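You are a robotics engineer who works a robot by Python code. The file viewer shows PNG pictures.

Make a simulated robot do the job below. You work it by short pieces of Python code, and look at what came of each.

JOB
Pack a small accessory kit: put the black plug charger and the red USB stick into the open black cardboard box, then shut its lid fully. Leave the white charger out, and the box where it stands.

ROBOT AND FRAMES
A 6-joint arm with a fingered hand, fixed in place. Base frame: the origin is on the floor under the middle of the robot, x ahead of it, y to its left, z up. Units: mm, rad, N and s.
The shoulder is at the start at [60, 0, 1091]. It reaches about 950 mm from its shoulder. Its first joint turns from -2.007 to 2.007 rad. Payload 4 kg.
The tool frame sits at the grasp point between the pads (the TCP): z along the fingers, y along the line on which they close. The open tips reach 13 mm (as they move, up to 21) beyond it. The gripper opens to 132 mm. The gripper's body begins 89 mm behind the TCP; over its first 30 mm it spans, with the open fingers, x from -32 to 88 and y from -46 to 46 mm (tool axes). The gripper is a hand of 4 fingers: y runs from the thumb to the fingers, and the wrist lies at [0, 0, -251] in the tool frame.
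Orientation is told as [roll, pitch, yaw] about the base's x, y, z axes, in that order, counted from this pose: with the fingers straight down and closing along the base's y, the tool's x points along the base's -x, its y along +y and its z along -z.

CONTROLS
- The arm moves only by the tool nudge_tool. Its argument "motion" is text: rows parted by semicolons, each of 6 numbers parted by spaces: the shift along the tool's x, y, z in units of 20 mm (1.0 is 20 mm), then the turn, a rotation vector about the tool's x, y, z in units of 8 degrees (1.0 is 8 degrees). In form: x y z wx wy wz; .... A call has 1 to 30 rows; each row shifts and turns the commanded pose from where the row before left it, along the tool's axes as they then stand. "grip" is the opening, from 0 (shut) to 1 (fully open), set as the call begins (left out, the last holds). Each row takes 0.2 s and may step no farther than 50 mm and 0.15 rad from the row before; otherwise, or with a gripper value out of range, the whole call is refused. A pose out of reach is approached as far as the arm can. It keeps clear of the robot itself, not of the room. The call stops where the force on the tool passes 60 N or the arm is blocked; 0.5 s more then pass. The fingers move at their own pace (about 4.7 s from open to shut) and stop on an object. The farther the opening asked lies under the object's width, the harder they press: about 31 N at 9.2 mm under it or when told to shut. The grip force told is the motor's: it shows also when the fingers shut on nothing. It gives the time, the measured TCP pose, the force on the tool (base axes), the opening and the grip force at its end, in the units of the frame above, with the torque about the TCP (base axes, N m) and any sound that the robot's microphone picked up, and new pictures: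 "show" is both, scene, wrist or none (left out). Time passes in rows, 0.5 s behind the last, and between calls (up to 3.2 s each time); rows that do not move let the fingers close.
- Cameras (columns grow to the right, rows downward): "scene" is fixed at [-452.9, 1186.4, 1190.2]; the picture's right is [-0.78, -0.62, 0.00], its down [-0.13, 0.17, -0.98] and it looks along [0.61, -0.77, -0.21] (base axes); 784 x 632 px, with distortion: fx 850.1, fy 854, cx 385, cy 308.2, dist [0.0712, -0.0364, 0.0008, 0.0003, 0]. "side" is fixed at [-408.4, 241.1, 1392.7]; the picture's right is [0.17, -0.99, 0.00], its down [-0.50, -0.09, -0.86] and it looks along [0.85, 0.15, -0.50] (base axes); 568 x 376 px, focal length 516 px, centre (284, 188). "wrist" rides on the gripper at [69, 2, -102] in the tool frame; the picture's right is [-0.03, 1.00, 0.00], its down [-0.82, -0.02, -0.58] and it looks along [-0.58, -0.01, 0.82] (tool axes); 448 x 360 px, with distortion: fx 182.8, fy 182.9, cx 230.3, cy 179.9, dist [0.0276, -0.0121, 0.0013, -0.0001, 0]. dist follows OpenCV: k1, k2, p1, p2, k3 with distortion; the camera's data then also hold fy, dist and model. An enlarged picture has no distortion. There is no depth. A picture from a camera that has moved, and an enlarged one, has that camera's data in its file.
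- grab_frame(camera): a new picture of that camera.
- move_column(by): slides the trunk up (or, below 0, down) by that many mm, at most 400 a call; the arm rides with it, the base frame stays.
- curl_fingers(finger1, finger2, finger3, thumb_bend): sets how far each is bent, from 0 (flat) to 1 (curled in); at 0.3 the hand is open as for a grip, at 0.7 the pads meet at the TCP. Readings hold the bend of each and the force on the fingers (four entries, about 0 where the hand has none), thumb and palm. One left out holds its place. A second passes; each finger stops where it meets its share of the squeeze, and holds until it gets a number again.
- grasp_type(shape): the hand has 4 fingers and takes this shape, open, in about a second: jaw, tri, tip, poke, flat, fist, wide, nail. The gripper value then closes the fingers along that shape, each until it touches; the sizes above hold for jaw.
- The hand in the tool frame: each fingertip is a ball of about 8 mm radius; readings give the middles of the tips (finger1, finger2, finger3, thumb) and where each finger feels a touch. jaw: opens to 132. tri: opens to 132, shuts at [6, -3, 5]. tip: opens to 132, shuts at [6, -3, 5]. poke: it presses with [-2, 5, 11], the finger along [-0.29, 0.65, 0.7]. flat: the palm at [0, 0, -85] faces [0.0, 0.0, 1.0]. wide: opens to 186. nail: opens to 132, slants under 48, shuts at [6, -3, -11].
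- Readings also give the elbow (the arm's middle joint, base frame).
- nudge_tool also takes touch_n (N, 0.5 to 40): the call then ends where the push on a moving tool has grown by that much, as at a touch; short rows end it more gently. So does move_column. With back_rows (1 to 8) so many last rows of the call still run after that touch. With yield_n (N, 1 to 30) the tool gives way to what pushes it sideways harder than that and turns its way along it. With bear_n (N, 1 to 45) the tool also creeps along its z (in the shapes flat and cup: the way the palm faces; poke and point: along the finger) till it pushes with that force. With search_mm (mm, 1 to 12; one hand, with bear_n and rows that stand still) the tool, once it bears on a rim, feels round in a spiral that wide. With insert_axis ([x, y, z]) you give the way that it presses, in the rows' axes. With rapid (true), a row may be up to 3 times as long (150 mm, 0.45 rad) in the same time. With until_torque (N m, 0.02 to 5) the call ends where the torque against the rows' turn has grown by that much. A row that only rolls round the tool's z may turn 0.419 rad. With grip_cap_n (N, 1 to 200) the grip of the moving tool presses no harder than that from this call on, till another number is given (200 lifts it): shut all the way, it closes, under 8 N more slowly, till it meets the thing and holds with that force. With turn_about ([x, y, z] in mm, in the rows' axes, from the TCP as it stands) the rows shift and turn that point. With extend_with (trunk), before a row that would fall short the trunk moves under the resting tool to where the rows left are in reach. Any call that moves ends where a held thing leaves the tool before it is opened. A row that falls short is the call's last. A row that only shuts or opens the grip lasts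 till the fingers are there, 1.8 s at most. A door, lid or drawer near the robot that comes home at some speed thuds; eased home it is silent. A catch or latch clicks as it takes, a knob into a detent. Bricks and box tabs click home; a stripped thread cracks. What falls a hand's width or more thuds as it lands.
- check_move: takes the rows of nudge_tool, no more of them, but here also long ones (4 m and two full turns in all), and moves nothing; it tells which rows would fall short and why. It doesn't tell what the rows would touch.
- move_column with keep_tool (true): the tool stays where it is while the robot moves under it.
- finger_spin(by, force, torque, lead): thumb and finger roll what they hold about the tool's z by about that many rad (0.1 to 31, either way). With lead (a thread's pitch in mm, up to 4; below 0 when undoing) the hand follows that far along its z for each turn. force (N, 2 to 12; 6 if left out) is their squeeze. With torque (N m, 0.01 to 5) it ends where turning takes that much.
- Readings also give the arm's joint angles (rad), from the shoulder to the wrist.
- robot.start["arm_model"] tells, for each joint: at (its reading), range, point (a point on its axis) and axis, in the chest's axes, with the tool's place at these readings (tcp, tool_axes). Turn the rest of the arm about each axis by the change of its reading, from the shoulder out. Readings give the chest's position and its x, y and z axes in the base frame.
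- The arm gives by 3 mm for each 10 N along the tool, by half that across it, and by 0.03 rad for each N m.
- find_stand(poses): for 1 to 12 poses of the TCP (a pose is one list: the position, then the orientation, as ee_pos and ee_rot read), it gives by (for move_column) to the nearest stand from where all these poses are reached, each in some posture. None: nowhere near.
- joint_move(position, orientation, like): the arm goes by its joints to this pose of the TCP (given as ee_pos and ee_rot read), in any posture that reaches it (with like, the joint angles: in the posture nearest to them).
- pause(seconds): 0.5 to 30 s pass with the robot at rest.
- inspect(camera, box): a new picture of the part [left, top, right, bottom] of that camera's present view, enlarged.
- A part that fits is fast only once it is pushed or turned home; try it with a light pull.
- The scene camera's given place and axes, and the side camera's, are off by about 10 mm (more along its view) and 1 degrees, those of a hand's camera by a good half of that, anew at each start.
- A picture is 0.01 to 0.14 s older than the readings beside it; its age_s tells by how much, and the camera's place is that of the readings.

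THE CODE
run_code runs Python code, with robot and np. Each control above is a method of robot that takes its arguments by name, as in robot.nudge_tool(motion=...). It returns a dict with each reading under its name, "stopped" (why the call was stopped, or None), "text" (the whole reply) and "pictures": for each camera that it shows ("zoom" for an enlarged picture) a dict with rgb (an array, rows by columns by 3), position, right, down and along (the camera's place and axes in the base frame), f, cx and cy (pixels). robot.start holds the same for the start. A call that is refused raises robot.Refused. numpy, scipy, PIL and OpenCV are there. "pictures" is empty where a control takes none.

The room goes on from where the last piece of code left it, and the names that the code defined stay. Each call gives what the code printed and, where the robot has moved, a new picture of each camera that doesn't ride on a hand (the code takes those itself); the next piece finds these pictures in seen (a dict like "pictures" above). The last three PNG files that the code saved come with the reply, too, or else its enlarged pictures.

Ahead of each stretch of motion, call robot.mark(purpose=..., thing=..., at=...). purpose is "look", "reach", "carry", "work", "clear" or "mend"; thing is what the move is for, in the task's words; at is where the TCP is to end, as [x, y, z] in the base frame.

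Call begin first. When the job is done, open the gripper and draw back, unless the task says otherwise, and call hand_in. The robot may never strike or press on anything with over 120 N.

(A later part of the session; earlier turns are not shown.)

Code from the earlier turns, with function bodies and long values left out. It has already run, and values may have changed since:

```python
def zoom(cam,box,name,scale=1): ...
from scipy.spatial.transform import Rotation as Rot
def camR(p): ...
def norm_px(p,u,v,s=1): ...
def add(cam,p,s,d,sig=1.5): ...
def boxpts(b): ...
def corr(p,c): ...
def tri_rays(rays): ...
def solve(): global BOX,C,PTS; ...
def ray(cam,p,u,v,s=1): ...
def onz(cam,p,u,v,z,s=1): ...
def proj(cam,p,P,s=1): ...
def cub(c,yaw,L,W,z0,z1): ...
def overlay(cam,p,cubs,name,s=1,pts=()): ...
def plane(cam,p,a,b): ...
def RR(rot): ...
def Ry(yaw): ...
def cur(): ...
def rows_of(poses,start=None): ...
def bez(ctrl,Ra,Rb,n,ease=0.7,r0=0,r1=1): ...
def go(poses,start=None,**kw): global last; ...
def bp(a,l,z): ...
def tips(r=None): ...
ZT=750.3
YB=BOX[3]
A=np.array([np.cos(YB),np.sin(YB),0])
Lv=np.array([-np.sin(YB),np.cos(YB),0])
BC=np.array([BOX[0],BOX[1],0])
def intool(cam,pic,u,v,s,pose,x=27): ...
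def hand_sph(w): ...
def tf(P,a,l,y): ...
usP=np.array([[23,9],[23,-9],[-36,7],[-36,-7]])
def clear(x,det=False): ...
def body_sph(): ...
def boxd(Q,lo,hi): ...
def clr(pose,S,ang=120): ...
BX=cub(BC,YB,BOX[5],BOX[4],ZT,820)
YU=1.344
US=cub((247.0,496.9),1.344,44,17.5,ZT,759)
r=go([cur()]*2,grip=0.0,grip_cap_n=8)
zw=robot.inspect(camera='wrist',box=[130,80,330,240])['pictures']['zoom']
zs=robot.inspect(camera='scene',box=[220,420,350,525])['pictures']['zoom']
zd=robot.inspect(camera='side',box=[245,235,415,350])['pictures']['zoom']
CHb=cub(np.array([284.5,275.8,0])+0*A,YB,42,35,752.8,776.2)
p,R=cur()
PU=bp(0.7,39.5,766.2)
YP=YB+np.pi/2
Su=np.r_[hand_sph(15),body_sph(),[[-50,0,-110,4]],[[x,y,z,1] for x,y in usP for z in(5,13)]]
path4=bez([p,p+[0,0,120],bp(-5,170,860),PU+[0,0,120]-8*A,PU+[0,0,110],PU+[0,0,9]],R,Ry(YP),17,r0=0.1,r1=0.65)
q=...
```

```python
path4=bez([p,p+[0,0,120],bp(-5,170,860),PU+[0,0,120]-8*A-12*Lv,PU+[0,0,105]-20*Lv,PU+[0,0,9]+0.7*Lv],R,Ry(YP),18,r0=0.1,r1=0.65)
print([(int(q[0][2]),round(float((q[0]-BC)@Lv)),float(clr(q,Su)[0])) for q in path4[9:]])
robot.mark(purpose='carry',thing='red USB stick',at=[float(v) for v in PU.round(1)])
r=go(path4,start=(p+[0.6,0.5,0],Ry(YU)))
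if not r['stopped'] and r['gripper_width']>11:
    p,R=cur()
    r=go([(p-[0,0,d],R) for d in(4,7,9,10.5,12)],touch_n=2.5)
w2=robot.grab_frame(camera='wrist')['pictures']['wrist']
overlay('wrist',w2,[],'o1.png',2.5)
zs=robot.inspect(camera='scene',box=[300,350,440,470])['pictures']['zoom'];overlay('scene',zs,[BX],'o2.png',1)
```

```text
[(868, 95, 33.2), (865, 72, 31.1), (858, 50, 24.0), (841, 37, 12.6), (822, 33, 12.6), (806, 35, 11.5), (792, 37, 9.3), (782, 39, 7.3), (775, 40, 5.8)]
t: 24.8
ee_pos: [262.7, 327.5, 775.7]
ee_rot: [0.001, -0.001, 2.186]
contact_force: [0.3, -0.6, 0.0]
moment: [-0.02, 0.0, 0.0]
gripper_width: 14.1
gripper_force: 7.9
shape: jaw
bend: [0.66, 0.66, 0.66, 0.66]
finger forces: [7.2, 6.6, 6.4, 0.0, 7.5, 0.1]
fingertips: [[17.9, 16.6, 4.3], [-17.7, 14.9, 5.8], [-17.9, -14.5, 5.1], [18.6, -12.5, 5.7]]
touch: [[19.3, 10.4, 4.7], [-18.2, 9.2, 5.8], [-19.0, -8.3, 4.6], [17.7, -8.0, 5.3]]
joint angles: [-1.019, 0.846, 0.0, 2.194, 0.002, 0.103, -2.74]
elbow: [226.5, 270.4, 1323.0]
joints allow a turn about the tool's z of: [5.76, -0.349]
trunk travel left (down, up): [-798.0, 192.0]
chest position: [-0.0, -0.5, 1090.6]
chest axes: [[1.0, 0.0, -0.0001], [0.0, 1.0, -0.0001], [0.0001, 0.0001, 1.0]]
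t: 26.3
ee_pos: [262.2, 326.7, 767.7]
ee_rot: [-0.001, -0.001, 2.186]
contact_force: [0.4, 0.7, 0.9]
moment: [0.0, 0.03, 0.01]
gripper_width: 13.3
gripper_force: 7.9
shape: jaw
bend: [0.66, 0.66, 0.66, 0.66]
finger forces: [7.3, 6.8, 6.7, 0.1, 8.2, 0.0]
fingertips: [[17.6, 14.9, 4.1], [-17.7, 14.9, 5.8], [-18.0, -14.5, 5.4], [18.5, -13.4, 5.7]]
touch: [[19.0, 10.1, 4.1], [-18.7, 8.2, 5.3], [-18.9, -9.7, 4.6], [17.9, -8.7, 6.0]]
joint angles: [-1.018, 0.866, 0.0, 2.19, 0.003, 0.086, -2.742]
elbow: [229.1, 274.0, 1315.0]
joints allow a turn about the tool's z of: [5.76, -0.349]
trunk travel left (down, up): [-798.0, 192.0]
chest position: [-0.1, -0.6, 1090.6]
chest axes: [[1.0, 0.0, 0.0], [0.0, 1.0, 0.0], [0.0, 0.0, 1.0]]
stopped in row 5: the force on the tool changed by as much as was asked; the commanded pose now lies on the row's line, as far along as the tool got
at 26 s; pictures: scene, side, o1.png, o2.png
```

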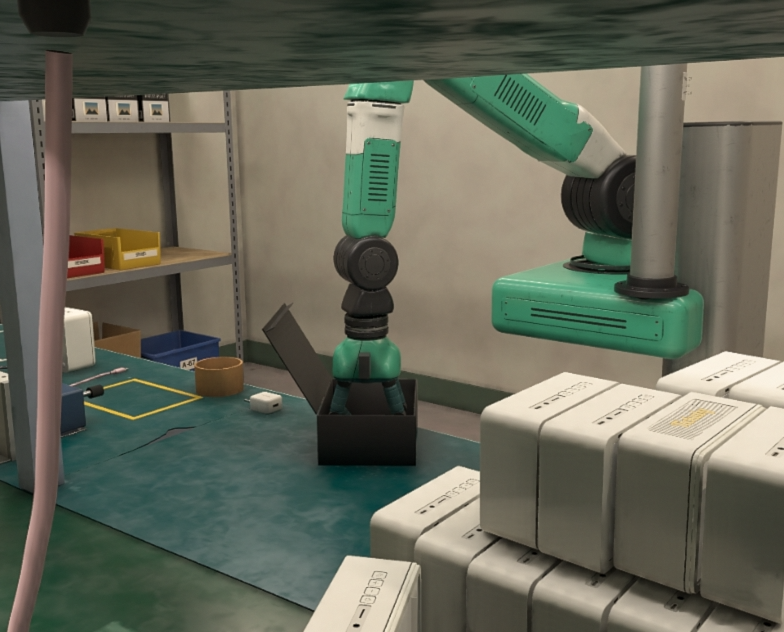

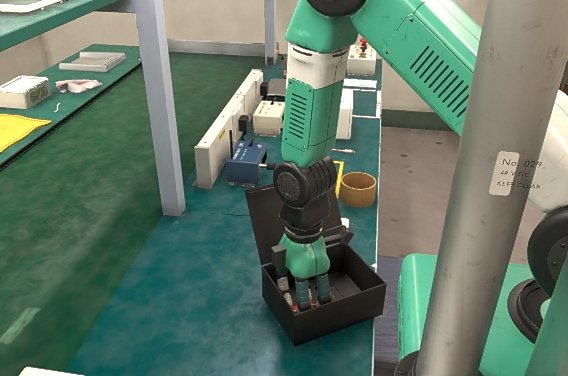

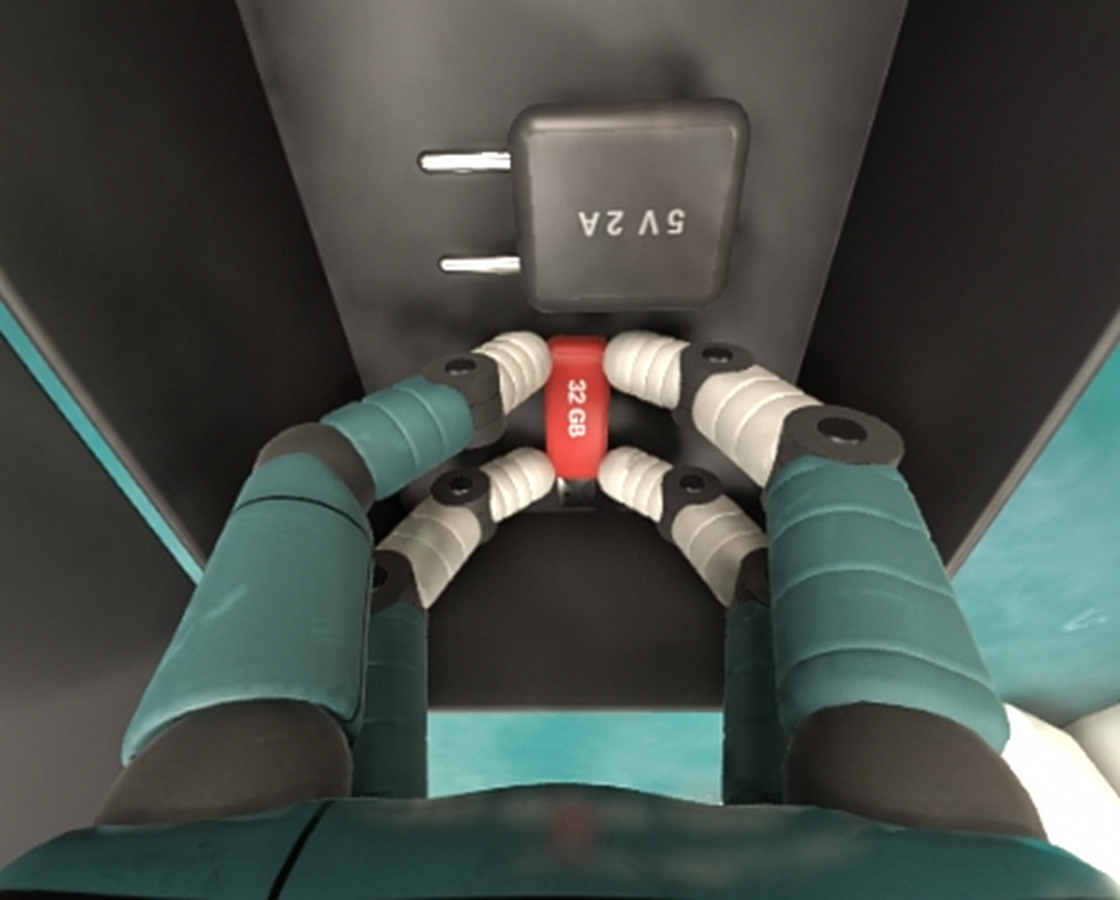

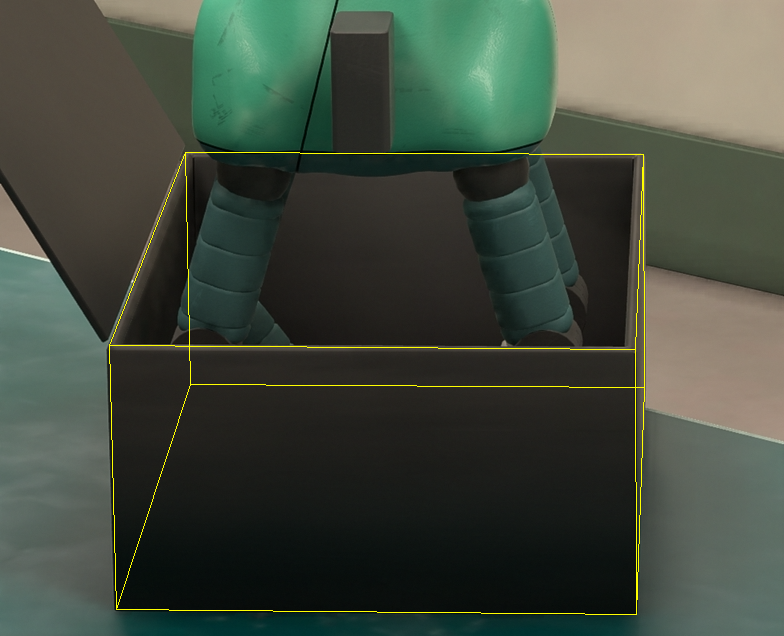

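```python
def tiltR(t):return Rot.from_rotvec(Lv*np.radians(t)).as_matrix()@Ry(YB)
print(tiltR(20)[:,2]@A)
def lidpose(th,rho=117):
    t=np.radians(th);f=np.clip((th-45)/(125-45),0,1);Rr=tiltR(22*f)
    T=bp(66.3-rho*np.cos(t)+9.5*np.sin(t),0,821.3+rho*np.sin(t)+9.5*np.cos(t))
    return T-Rr@np.array([18,0,5]),Rr
So=np.r_[hand_sph(25),body_sph(),[[-50,0,-110,4]]]
p,R=cur();pe,Re=lidpose(128)
pos=bez([p,p+[0,0,150],bp(0,25,1010),bp(150,0,1030),bp(205,0,990),pe],R,Ry(YB),22,r0=0.2,r1=0.85)
path5=[]
for i,(q,Q) in enumerate(pos):
    f=np.clip((i-5)/12,0,1);t=np.clip((i-10)/9,0,1)
    path5.append((q,Rot.from_rotvec(Lv*np.radians(22*t)).as_matrix()@Ry(YP+(YB-YP)*f)))
for q in path5:print(q[0].round(0),round(float((q[0]-BC)@A)),*clr(q,So))
print(robot.check_move(motion=rows_of(path5))['text'])
for th in range(128,-1,-8):print(th,lidpose(th)[0].round(0),*clr(lidpose(th),So,min(th,120)))
print(robot.check_move(motion=rows_of(path5[4::3]+[lidpose(th) for th in range(128,-1,-8)]))['text'])
```

```text
-0.34202014332566877
[262. 327. 775.] 2 4.4 7.6
[262. 327. 785.] 2 5.5 7.8
[262. 327. 798.] 2 9.6 11.8
[263. 326. 813.] 2 14.7 16.8
[264. 326. 831.] 3 16.6 23.0
[265. 326. 852.] 4 27.9 32.0
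[268. 326. 874.] 7 45.2 39.0
[273. 327. 897.] 11 66.6 45.5
[281. 329. 921.] 19 87.6 50.1
[293. 333. 944.] 31 108.8 51.5
[309. 339. 964.] 47 129.1 48.4
[328. 347. 980.] 67 144.6 42.9
[350. 357. 990.] 90 156.6 37.5
[372. 367. 994.] 115 163.8 37.8
[393. 377. 992.] 138 167.3 38.5
[411. 387. 982.] 158 166.3 33.2
[423. 392. 967.] 171 159.6 23.2
[427. 394. 949.] 175 148.7 14.5
[426. 393. 934.] 174 136.2 9.8
[423. 392. 921.] 171 125.1 10.5
[421. 389. 912.] 167 115.6 10.8
[418. 388. 906.] 164 108.8 10.4
every row is in reach
fingertips at the last pose, as now bent (base frame): [[394.0, 389.0, 908.0], [421.0, 409.0, 895.0], [438.0, 384.0, 895.0], [411.0, 366.0, 908.0]]
128 [418. 388. 906.] 108.8 10.4
120 [408. 380. 916.] 108.9 -5.1
112 [396. 372. 925.] 108.9 -3.5
104 [384. 364. 932.] 108.8 -2.5
96 [371. 354. 937.] 108.8 -2.4
88 [358. 345. 940.] 108.6 -2.3
80 [344. 335. 940.] 105.0 -2.2
72 [331. 326. 938.] 101.2 -2.1
64 [318. 317. 934.] 97.4 -2.0
56 [306. 308. 928.] 93.3 -2.0
48 [295. 300. 919.] 89.4 -1.9
40 [285. 293. 909.] 84.7 -1.9
32 [276. 287. 896.] 69.5 -2.0
24 [269. 282. 883.] 53.3 -2.0
16 [263. 278. 868.] 36.9 -2.0
8 [259. 275. 852.] 20.8 -2.1
0 [257. 274. 836.] 6.4 -2.2
every row is in reach
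fingertips at the last pose, as now bent (base frame): [[234.0, 276.0, 831.0], [263.0, 296.0, 831.0], [281.0, 272.0, 831.0], [251.0, 252.0, 831.0]]
at 26 s; pictures: scene, side
```

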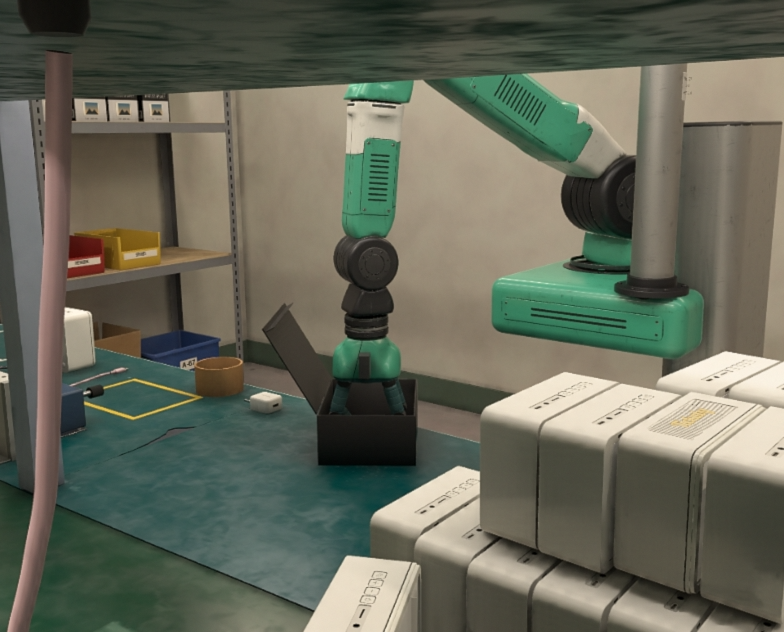

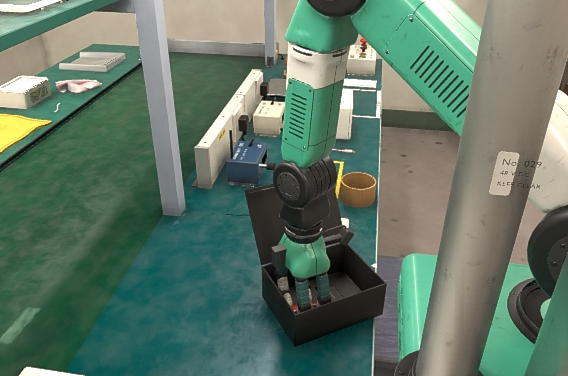

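```python
robot.mark(purpose='clear',thing='red USB stick',at=[float(v) for v in p])
r=go([cur()],grip=0.18)
if r['gripper_width']>20:
    robot.mark(purpose='reach',thing='lid of the black cardboard box',at=[float(v) for v in pe.round(1)])
    r=go(path5)
zs=robot.inspect(camera='scene',box=[220,270,460,470])['pictures']['zoom'];overlay('scene',zs,[BX],'o1.png',1.5)
zd=robot.inspect(camera='side',box=[245,235,415,350])['pictures']['zoom'];overlay('side',zd,[],'o2.png',2)
w2=robot.grab_frame(camera='wrist')['pictures']['wrist'];overlay('wrist',w2,[],'o3.png',2)
```

```text
t: 27.5
ee_pos: [262.2, 326.6, 767.7]
ee_rot: [-0.001, -0.001, 2.186]
contact_force: [-1.1, 0.6, 1.2]
mean force: [0.09, -0.24, 0.96]
moment: [0.03, -0.01, -0.01]
gripper_width: 23.4
gripper_force: 0.0
shape: jaw
bend: [0.62, 0.63, 0.64, 0.63]
finger forces: [0.2, 0.1, 0.4, 0.0, 0.2, 0.0]
fingertips: [[17.5, 20.5, 4.6], [-18.4, 18.5, 5.4], [-18.0, -18.8, 5.6], [17.7, -18.7, 4.4]]
touch: [-, -, [-15.3, -17.9, 14.5], -]
joint angles: [-1.018, 0.866, 0.0, 2.19, 0.002, 0.086, -2.74]
elbow: [229.1, 274.0, 1315.0]
joints allow a turn about the tool's z of: [5.76, -0.349]
trunk travel left (down, up): [-798.0, 192.0]
chest position: [-0.1, -0.6, 1090.6]
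chest axes: [[1.0, 0.0, 0.0], [0.0, 1.0, 0.0], [0.0, 0.0, 1.0]]
t: 32.6
ee_pos: [417.5, 388.2, 906.8]
ee_rot: [0.001, 0.38, 0.619]
contact_force: [0.9, 0.7, -0.4]
moment: [0.0, 0.0, 0.01]
gripper_width: 24.5
gripper_force: 0.1
shape: jaw
bend: [0.63, 0.63, 0.63, 0.63]
finger forces: [0.1, 0.0, 0.0, 0.0, 0.2, 0.0]
fingertips: [[18.1, 19.3, 5.3], [-17.4, 20.0, 4.3], [-17.8, -19.9, 5.2], [17.6, -20.8, 5.2]]
joint angles: [-0.794, 0.995, 0.0, 1.155, 0.068, 1.368, -1.421]
elbow: [301.1, 246.0, 1273.6]
joints allow a turn about the tool's z of: [4.363, -1.571]
trunk travel left (down, up): [-798.0, 192.0]
chest position: [-0.0, -0.6, 1090.6]
chest axes: [[1.0, 0.0, -0.0001], [0.0, 1.0, 0.0], [0.0001, 0.0, 1.0]]
at 33 s; pictures: scene, side, o1.png, o2.png, o3.png
```

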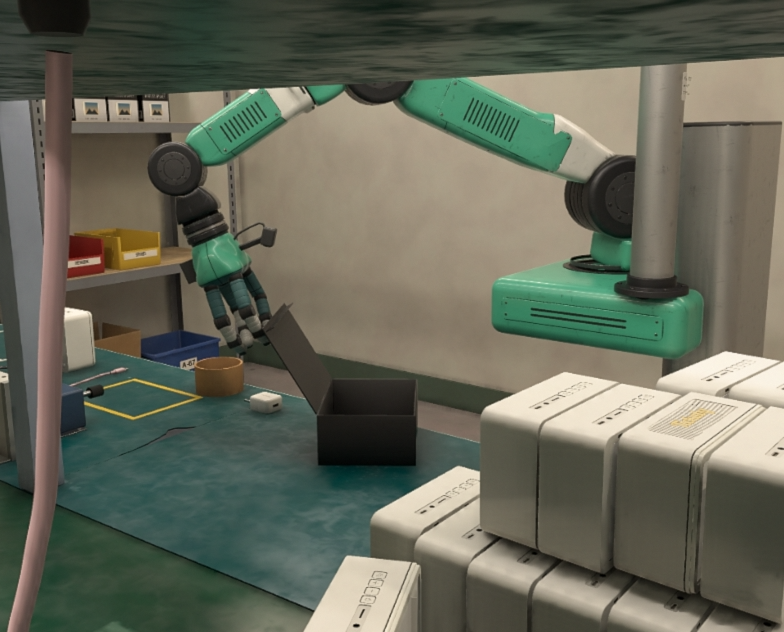

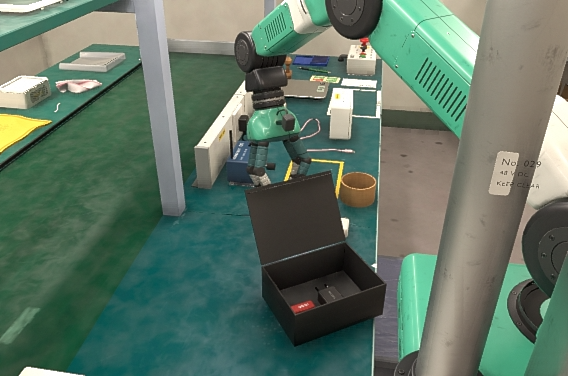

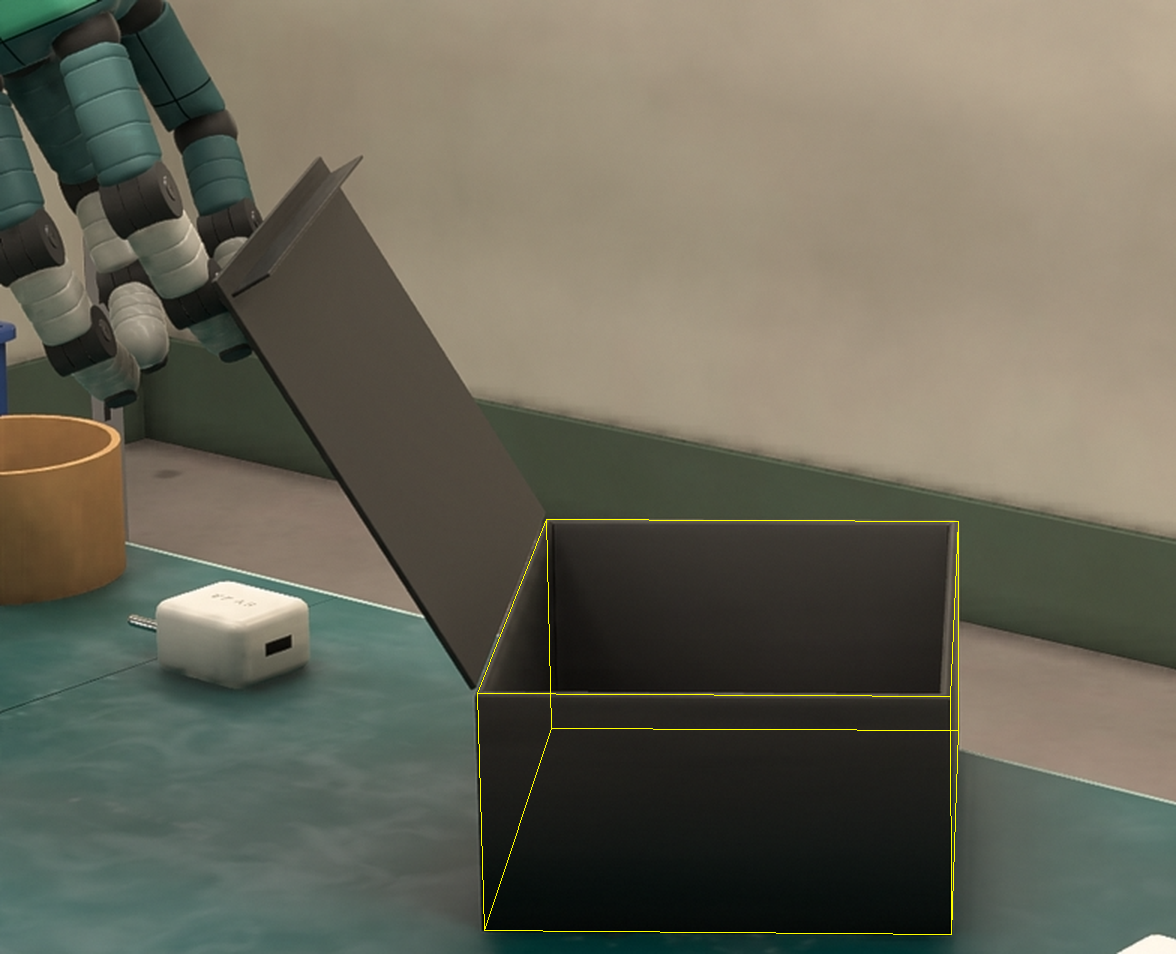

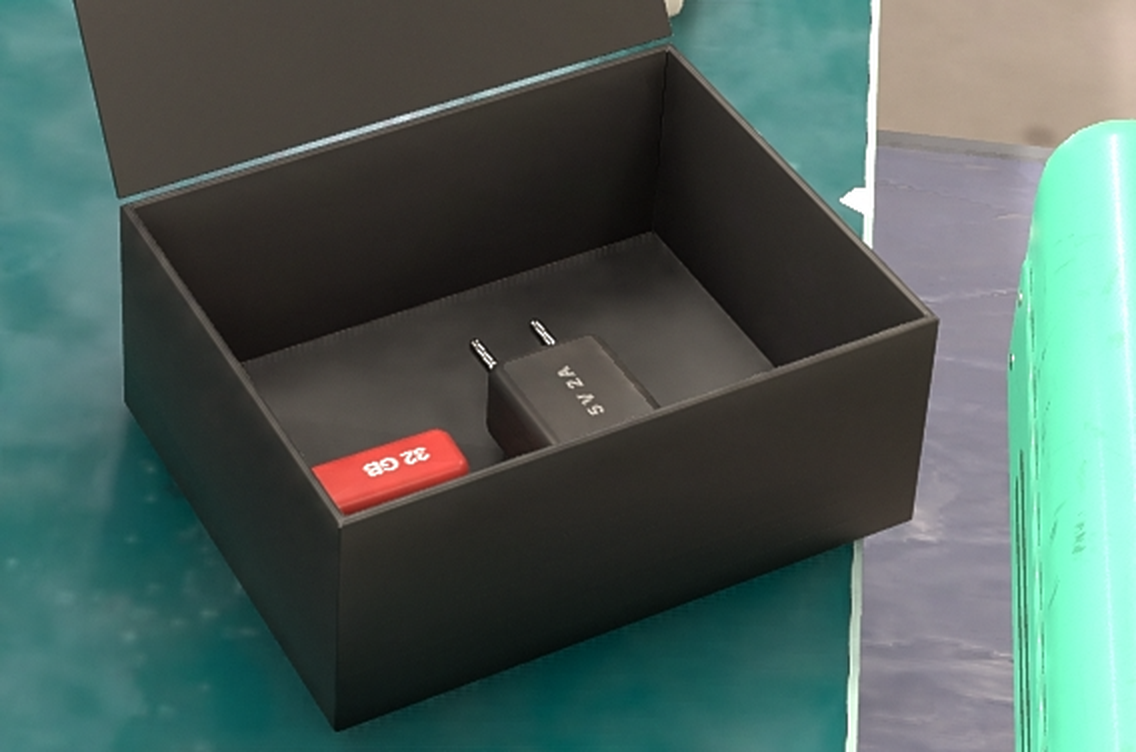

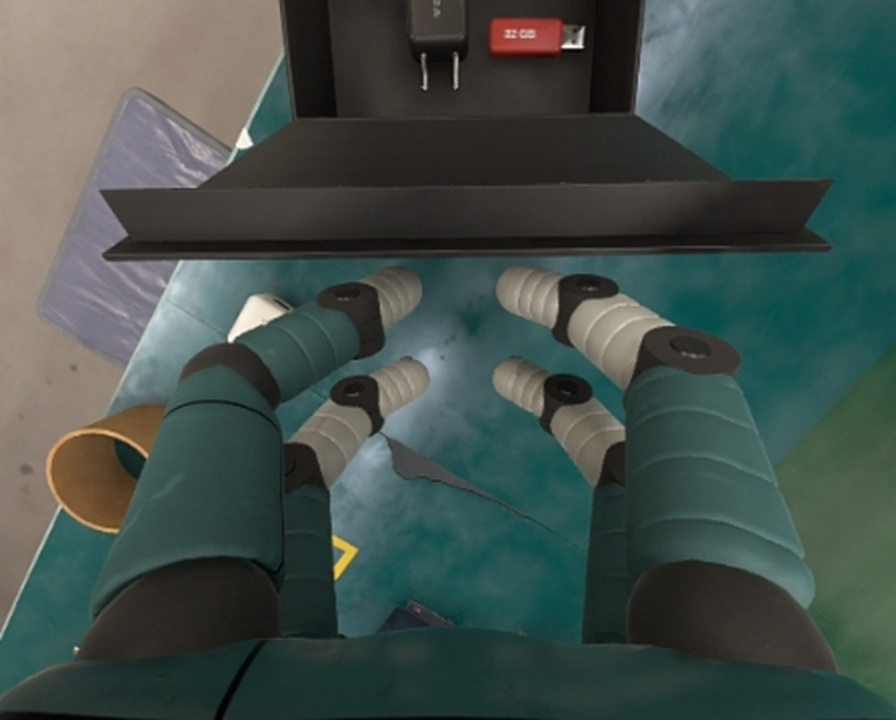

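```python
robot.mark(purpose='work',thing='lid of the black cardboard box',at=[float(v) for v in lidpose(0)[0].round(1)])
r=go([lidpose(t) for t in(124,120,115,110,105,100)],start=lidpose(128))
zs=robot.inspect(camera='scene',box=[220,270,460,470])['pictures']['zoom'];overlay('scene',zs,[BX],'o1.png',1.5)
```

```text
t: 34.2
ee_pos: [376.5, 359.7, 934.4]
ee_rot: [0.0, 0.258, 0.617]
contact_force: [0.1, 0.2, 0.3]
moment: [0.01, -0.02, -0.01]
gripper_width: 24.5
gripper_force: 0.1
shape: jaw
bend: [0.63, 0.63, 0.63, 0.63]
finger forces: [0.0, 0.0, 0.0, 0.0, 0.1, 0.1]
fingertips: [[18.1, 19.3, 5.3], [-17.4, 20.0, 4.3], [-17.8, -19.9, 5.2], [17.6, -20.8, 5.2]]
joint angles: [-0.822, 0.75, 0.0, 1.553, 0.059, 1.091, -1.4]
elbow: [258.2, 216.1, 1353.0]
joints allow a turn about the tool's z of: [4.363, -1.571]
trunk travel left (down, up): [-798.0, 192.0]
chest position: [0.1, -0.5, 1090.6]
chest axes: [[1.0, 0.0, -0.0002], [0.0, 1.0, -0.0001], [0.0002, 0.0001, 1.0]]
at 34 s; pictures: scene, side, o1.png
```

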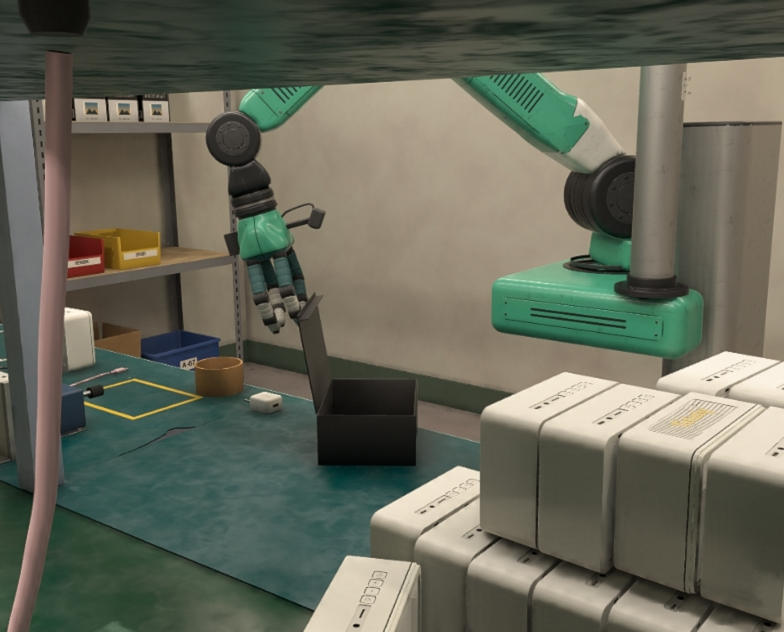

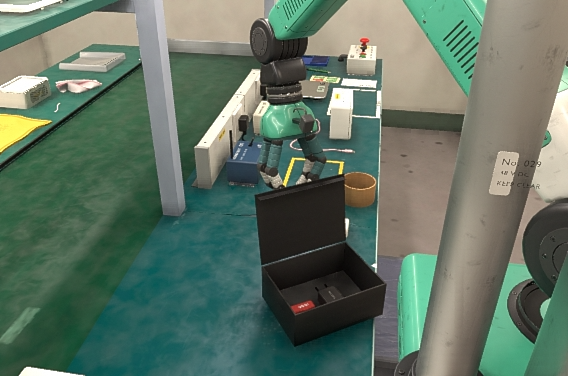

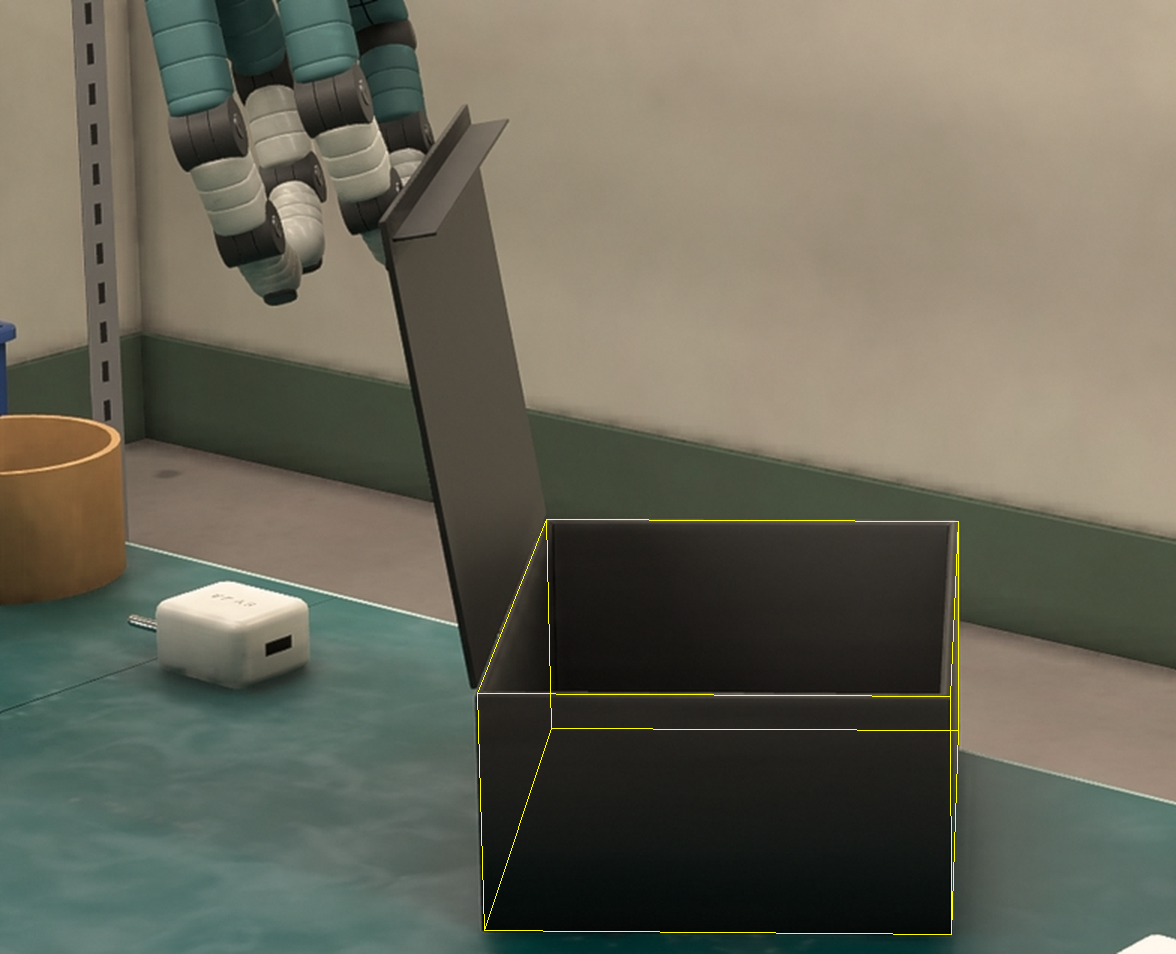

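```python
r=go([lidpose(t) for t in(95,88,80,72,64,56,48,40,32,25,19,14,10)],start=lidpose(100))
zs=robot.inspect(camera='scene',box=[300,350,440,470])['pictures']['zoom'];overlay('scene',zs,[],'o1.png',1.5)
zd=robot.inspect(camera='side',box=[245,235,415,350])['pictures']['zoom'];overlay('side',zd,[],'o2.png',2)
```

```text
t: 37.2
ee_pos: [261.3, 275.9, 855.3]
ee_rot: [-0.004, -0.003, 0.617]
contact_force: [0.4, 0.5, 0.5]
moment: [-0.01, 0.02, 0.02]
gripper_width: 24.8
gripper_force: 0.0
shape: jaw
bend: [0.63, 0.63, 0.63, 0.63]
finger forces: [0.0, 0.0, 0.0, 0.1, 0.0, 0.1]
fingertips: [[18.1, 19.3, 5.3], [-17.4, 20.0, 4.3], [-17.8, -19.9, 5.2], [17.6, -20.8, 5.2]]
joint angles: [-0.946, 0.59, 0.0, 2.363, -0.012, 0.187, -1.23]
elbow: [204.5, 198.7, 1396.9]
joints allow a turn about the tool's z of: [4.189, -1.745]
trunk travel left (down, up): [-798.0, 192.0]
chest position: [-0.1, -0.6, 1090.6]
chest axes: [[1.0, 0.0, 0.0], [0.0, 1.0, 0.0], [0.0, 0.0, 1.0]]
at 37 s; pictures: scene, side, o1.png, o2.png
```

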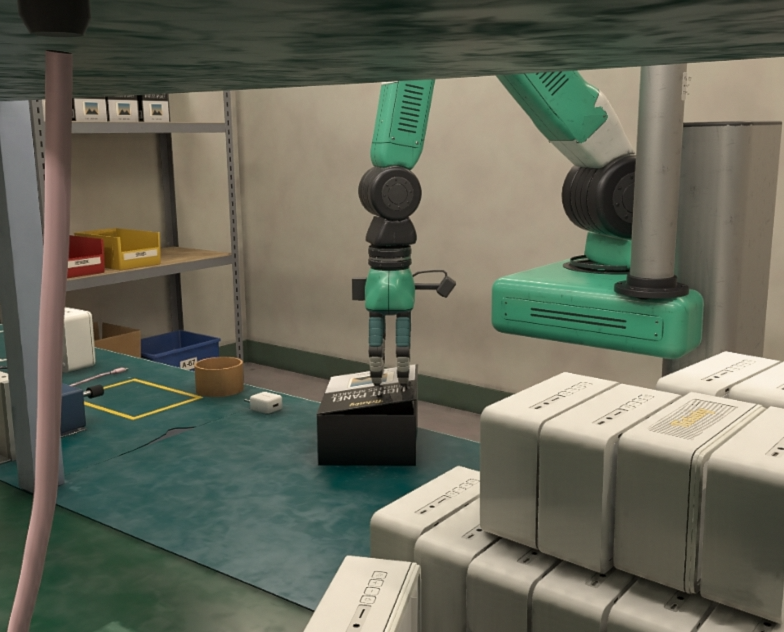

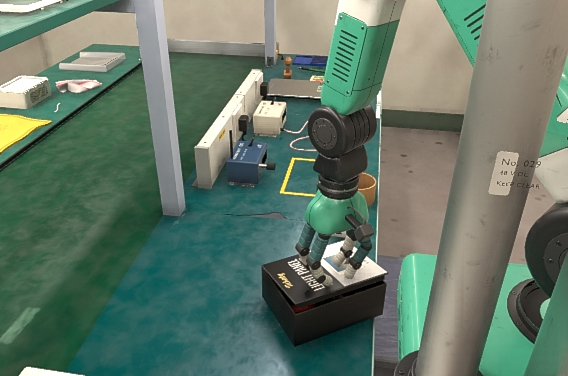

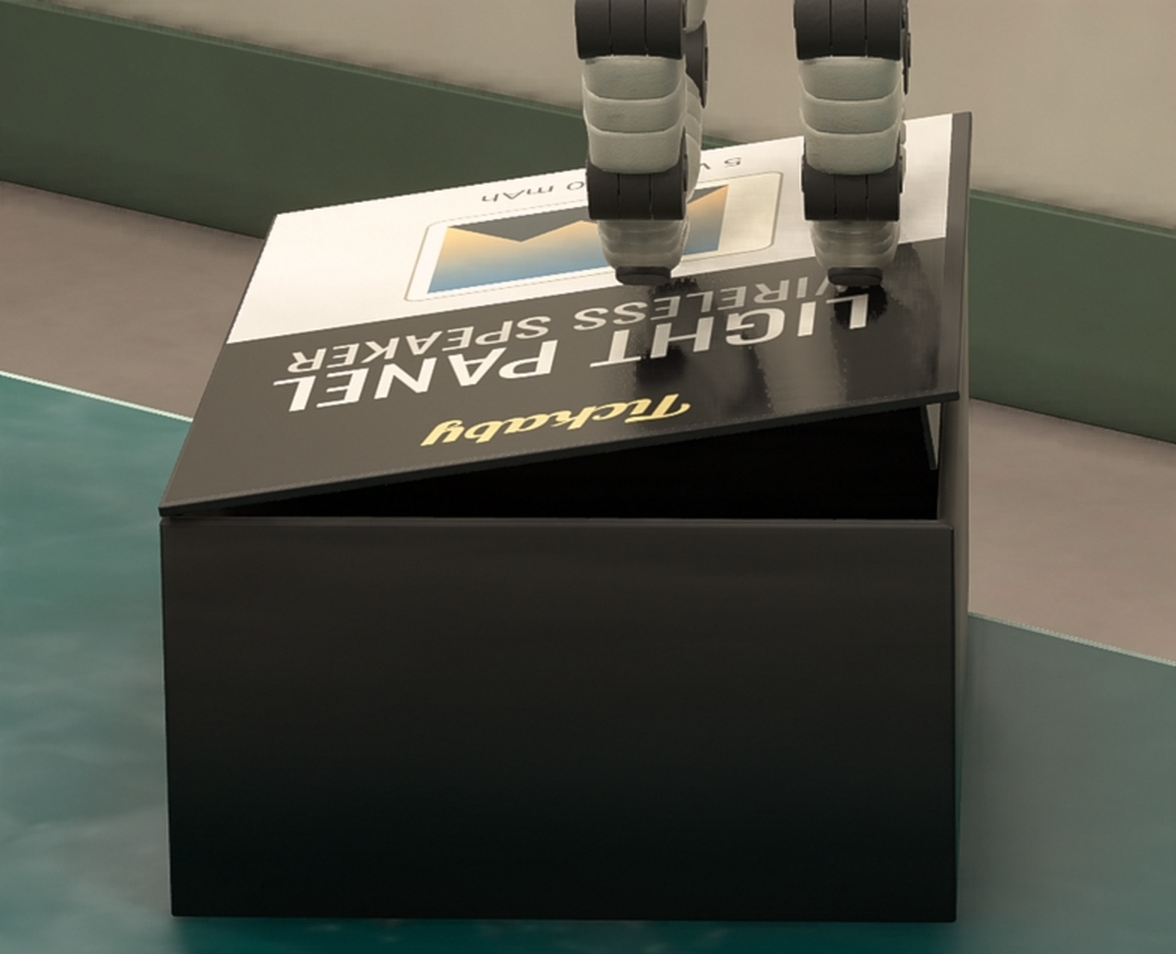

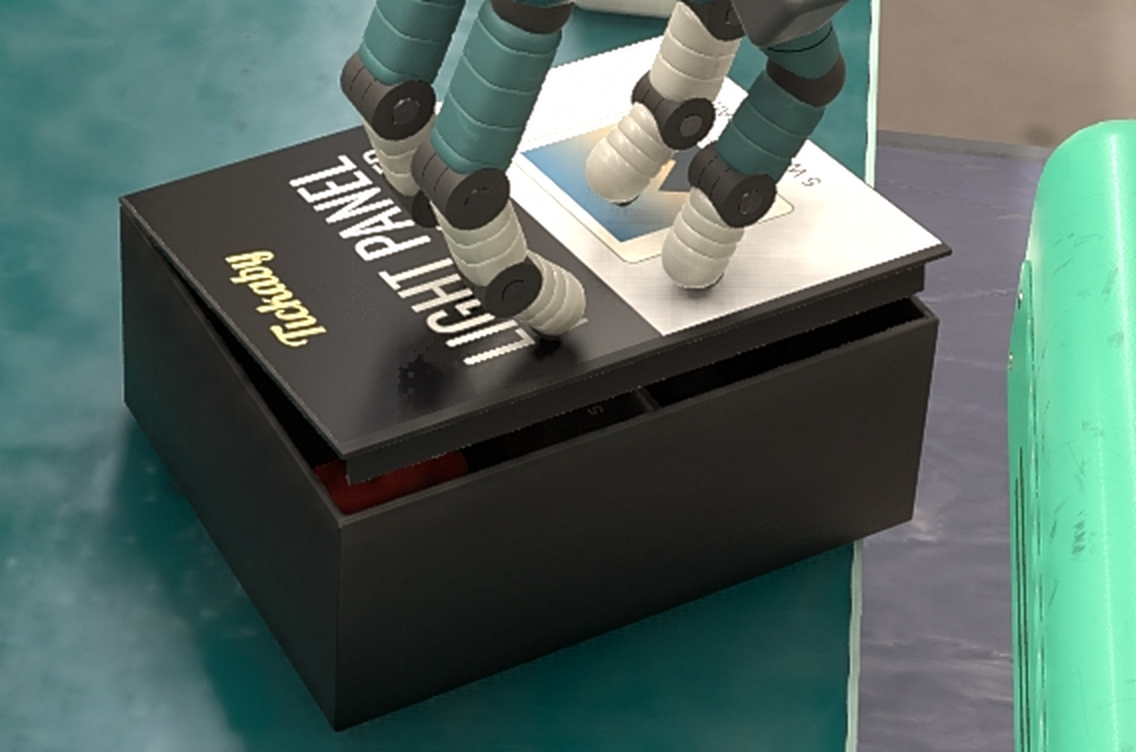

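```python
r=go([lidpose(t) for t in(8,6,4.5,3,2,1,0,-0.8,-1.6,-2.4)],start=lidpose(10),touch_n=10)
zs=robot.inspect(camera='scene',box=[300,350,440,470])['pictures']['zoom'];overlay('scene',zs,[],'o1.png',1.5)
zd=robot.inspect(camera='side',box=[245,235,415,350])['pictures']['zoom'];overlay('side',zd,[],'o2.png',2)
```

```text
t: 39.9
ee_pos: [257.8, 273.5, 838.1]
ee_rot: [-0.002, -0.003, 0.617]
contact_force: [-0.5, -0.6, 3.0]
moment: [0.0, 0.05, -0.05]
gripper_width: 24.0
gripper_force: 0.1
shape: jaw
bend: [0.63, 0.63, 0.63, 0.62]
finger forces: [1.4, 1.4, 0.0, 0.0, 0.0, 0.0]
fingertips: [[17.7, 18.5, 5.4], [-18.1, 20.4, 5.3], [-17.8, -19.9, 5.2], [17.6, -20.8, 5.2]]
touch: [[20.8, 18.5, 14.7], [-16.5, 19.3, 15.0], -, -]
joint angles: [-0.948, 0.641, 0.0, 2.379, -0.01, 0.12, -1.23]
elbow: [213.1, 213.4, 1382.8]
joints allow a turn about the tool's z of: [4.189, -1.745]
trunk travel left (down, up): [-799.0, 191.0]
chest position: [-0.2, -0.6, 1090.6]
chest axes: [[1.0, 0.0, 0.0001], [0.0, 1.0, 0.0001], [-0.0001, -0.0001, 1.0]]
heard: click
stopped in row 10: the force on the tool changed by as much as was asked; the commanded pose now lies on the row's line, as far along as the tool got
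at 40 s; pictures: scene, side, o1.png, o2.png
```

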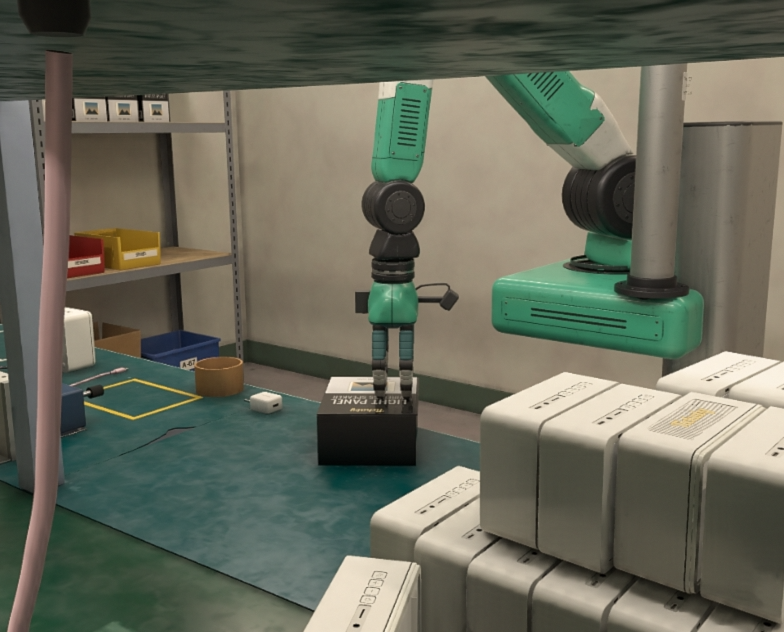

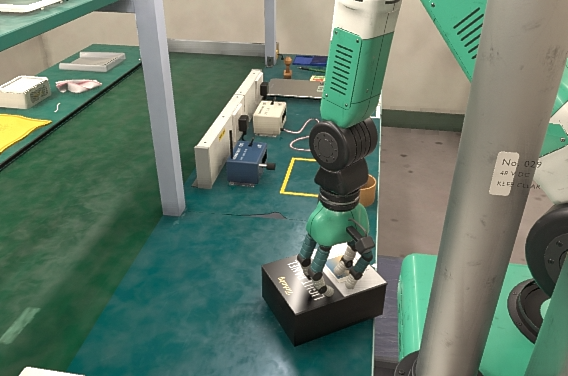

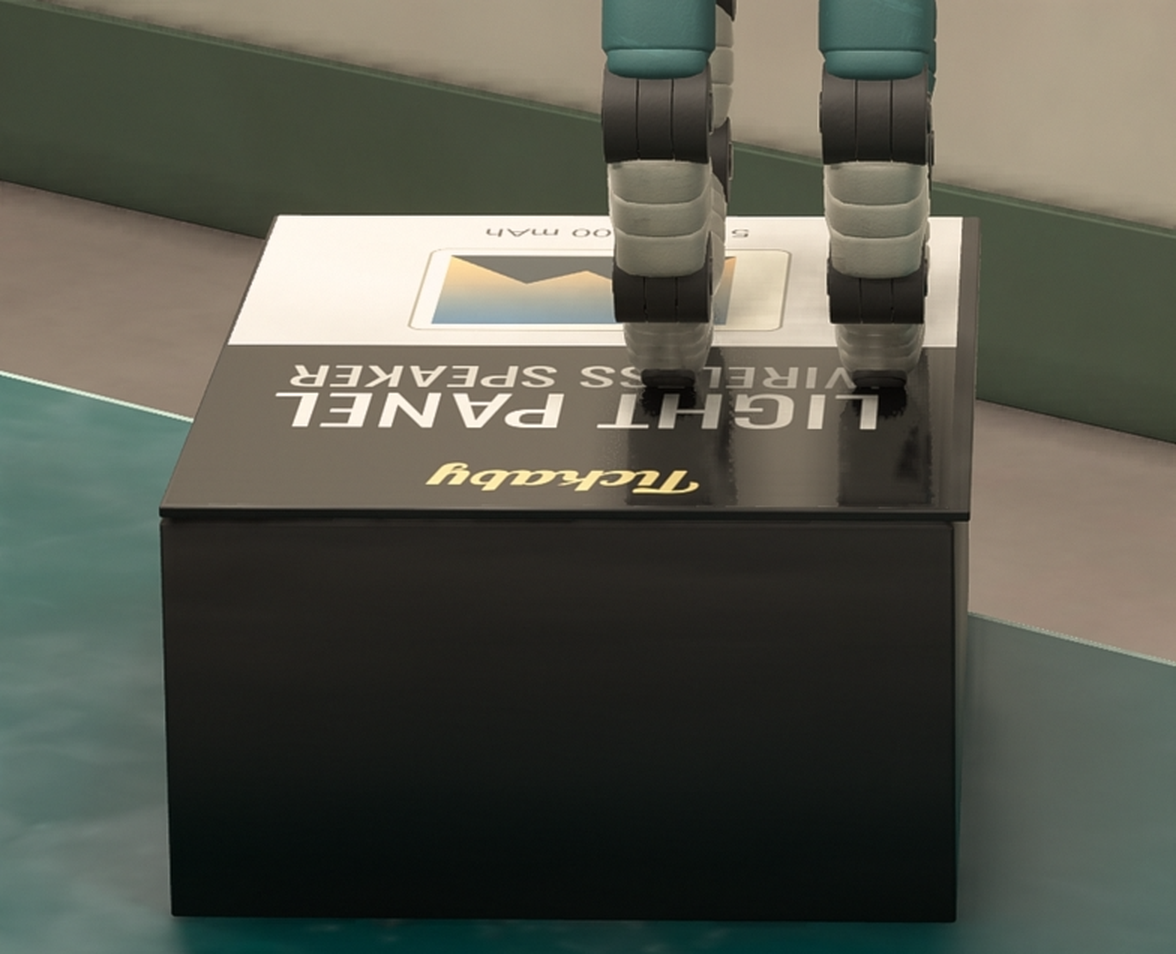

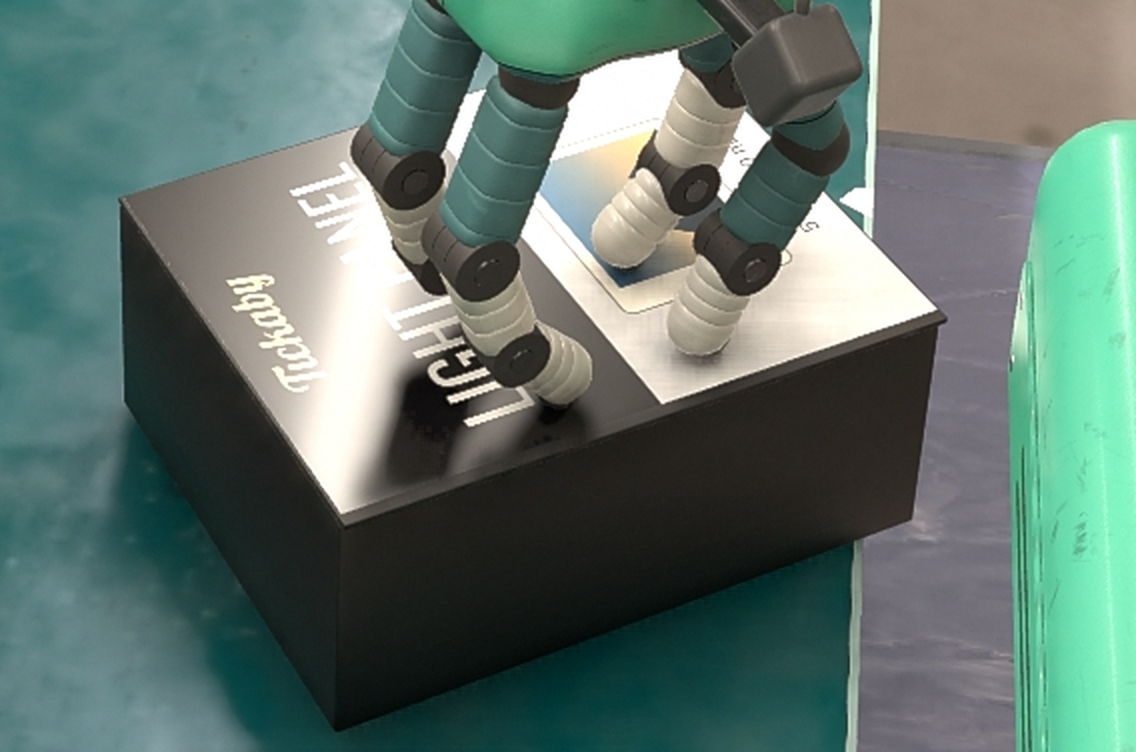

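```python
p,R=cur();e=p+[25,5,160]
robot.mark(purpose='clear',thing='lid of the black cardboard box',at=[float(v) for v in e])
r=go(bez([p,p+[0,0,80],e],R,R,8,ease=0.6),grip=1.0)
```

```text
t: 41.9
ee_pos: [284.1, 278.9, 996.6]
ee_rot: [-0.002, -0.003, 0.617]
contact_force: [0.4, -0.5, -0.1]
moment: [0.01, 0.03, 0.0]
gripper_width: 131.8
gripper_force: 0.1
shape: jaw
bend: [0.3, 0.3, 0.3, 0.3]
finger forces: [0.0, 0.1, 0.1, 0.0, 0.0, 0.0]
fingertips: [[17.1, 74.9, 4.5], [-18.6, 73.4, 5.6], [-18.0, -73.9, 4.3], [19.4, -74.0, 5.9]]
joint angles: [-0.897, 0.265, 0.0, 2.196, -0.003, 0.679, -1.29]
elbow: [147.6, 109.2, 1455.3]
joints allow a turn about the tool's z of: [4.189, -1.745]
trunk travel left (down, up): [-799.0, 191.0]
chest position: [-0.1, -0.7, 1090.6]
chest axes: [[1.0, 0.0, 0.0], [0.0, 1.0, 0.0001], [0.0, -0.0001, 1.0]]
at 42 s; pictures: scene, side
```

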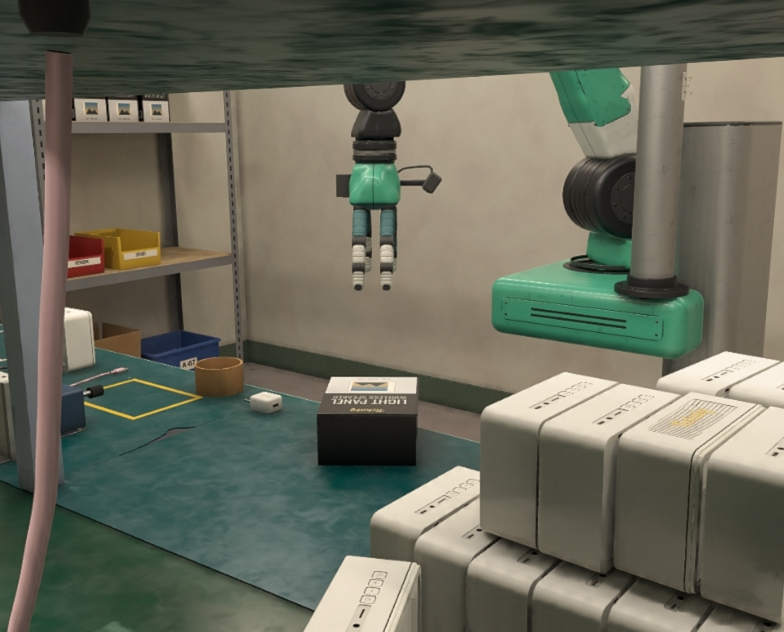

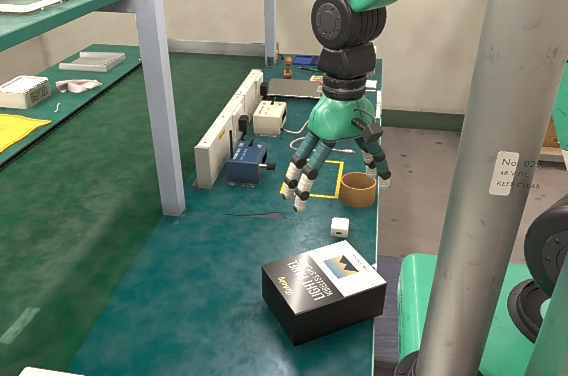

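```python
zs=robot.inspect(camera='scene',box=[300,350,440,470])['pictures']['zoom'];overlay('scene',zs,[],'o1.png',1.5)
zd=robot.inspect(camera='side',box=[235,160,405,350])['pictures']['zoom'];overlay('side',zd,[BX],'o2.png',2)
w2=robot.grab_frame(camera='wrist')['pictures']['wrist'];overlay('wrist',w2,[],'o3.png',2)
```

```text
at 42 s; pictures: o1.png, o2.png, o3.png
```

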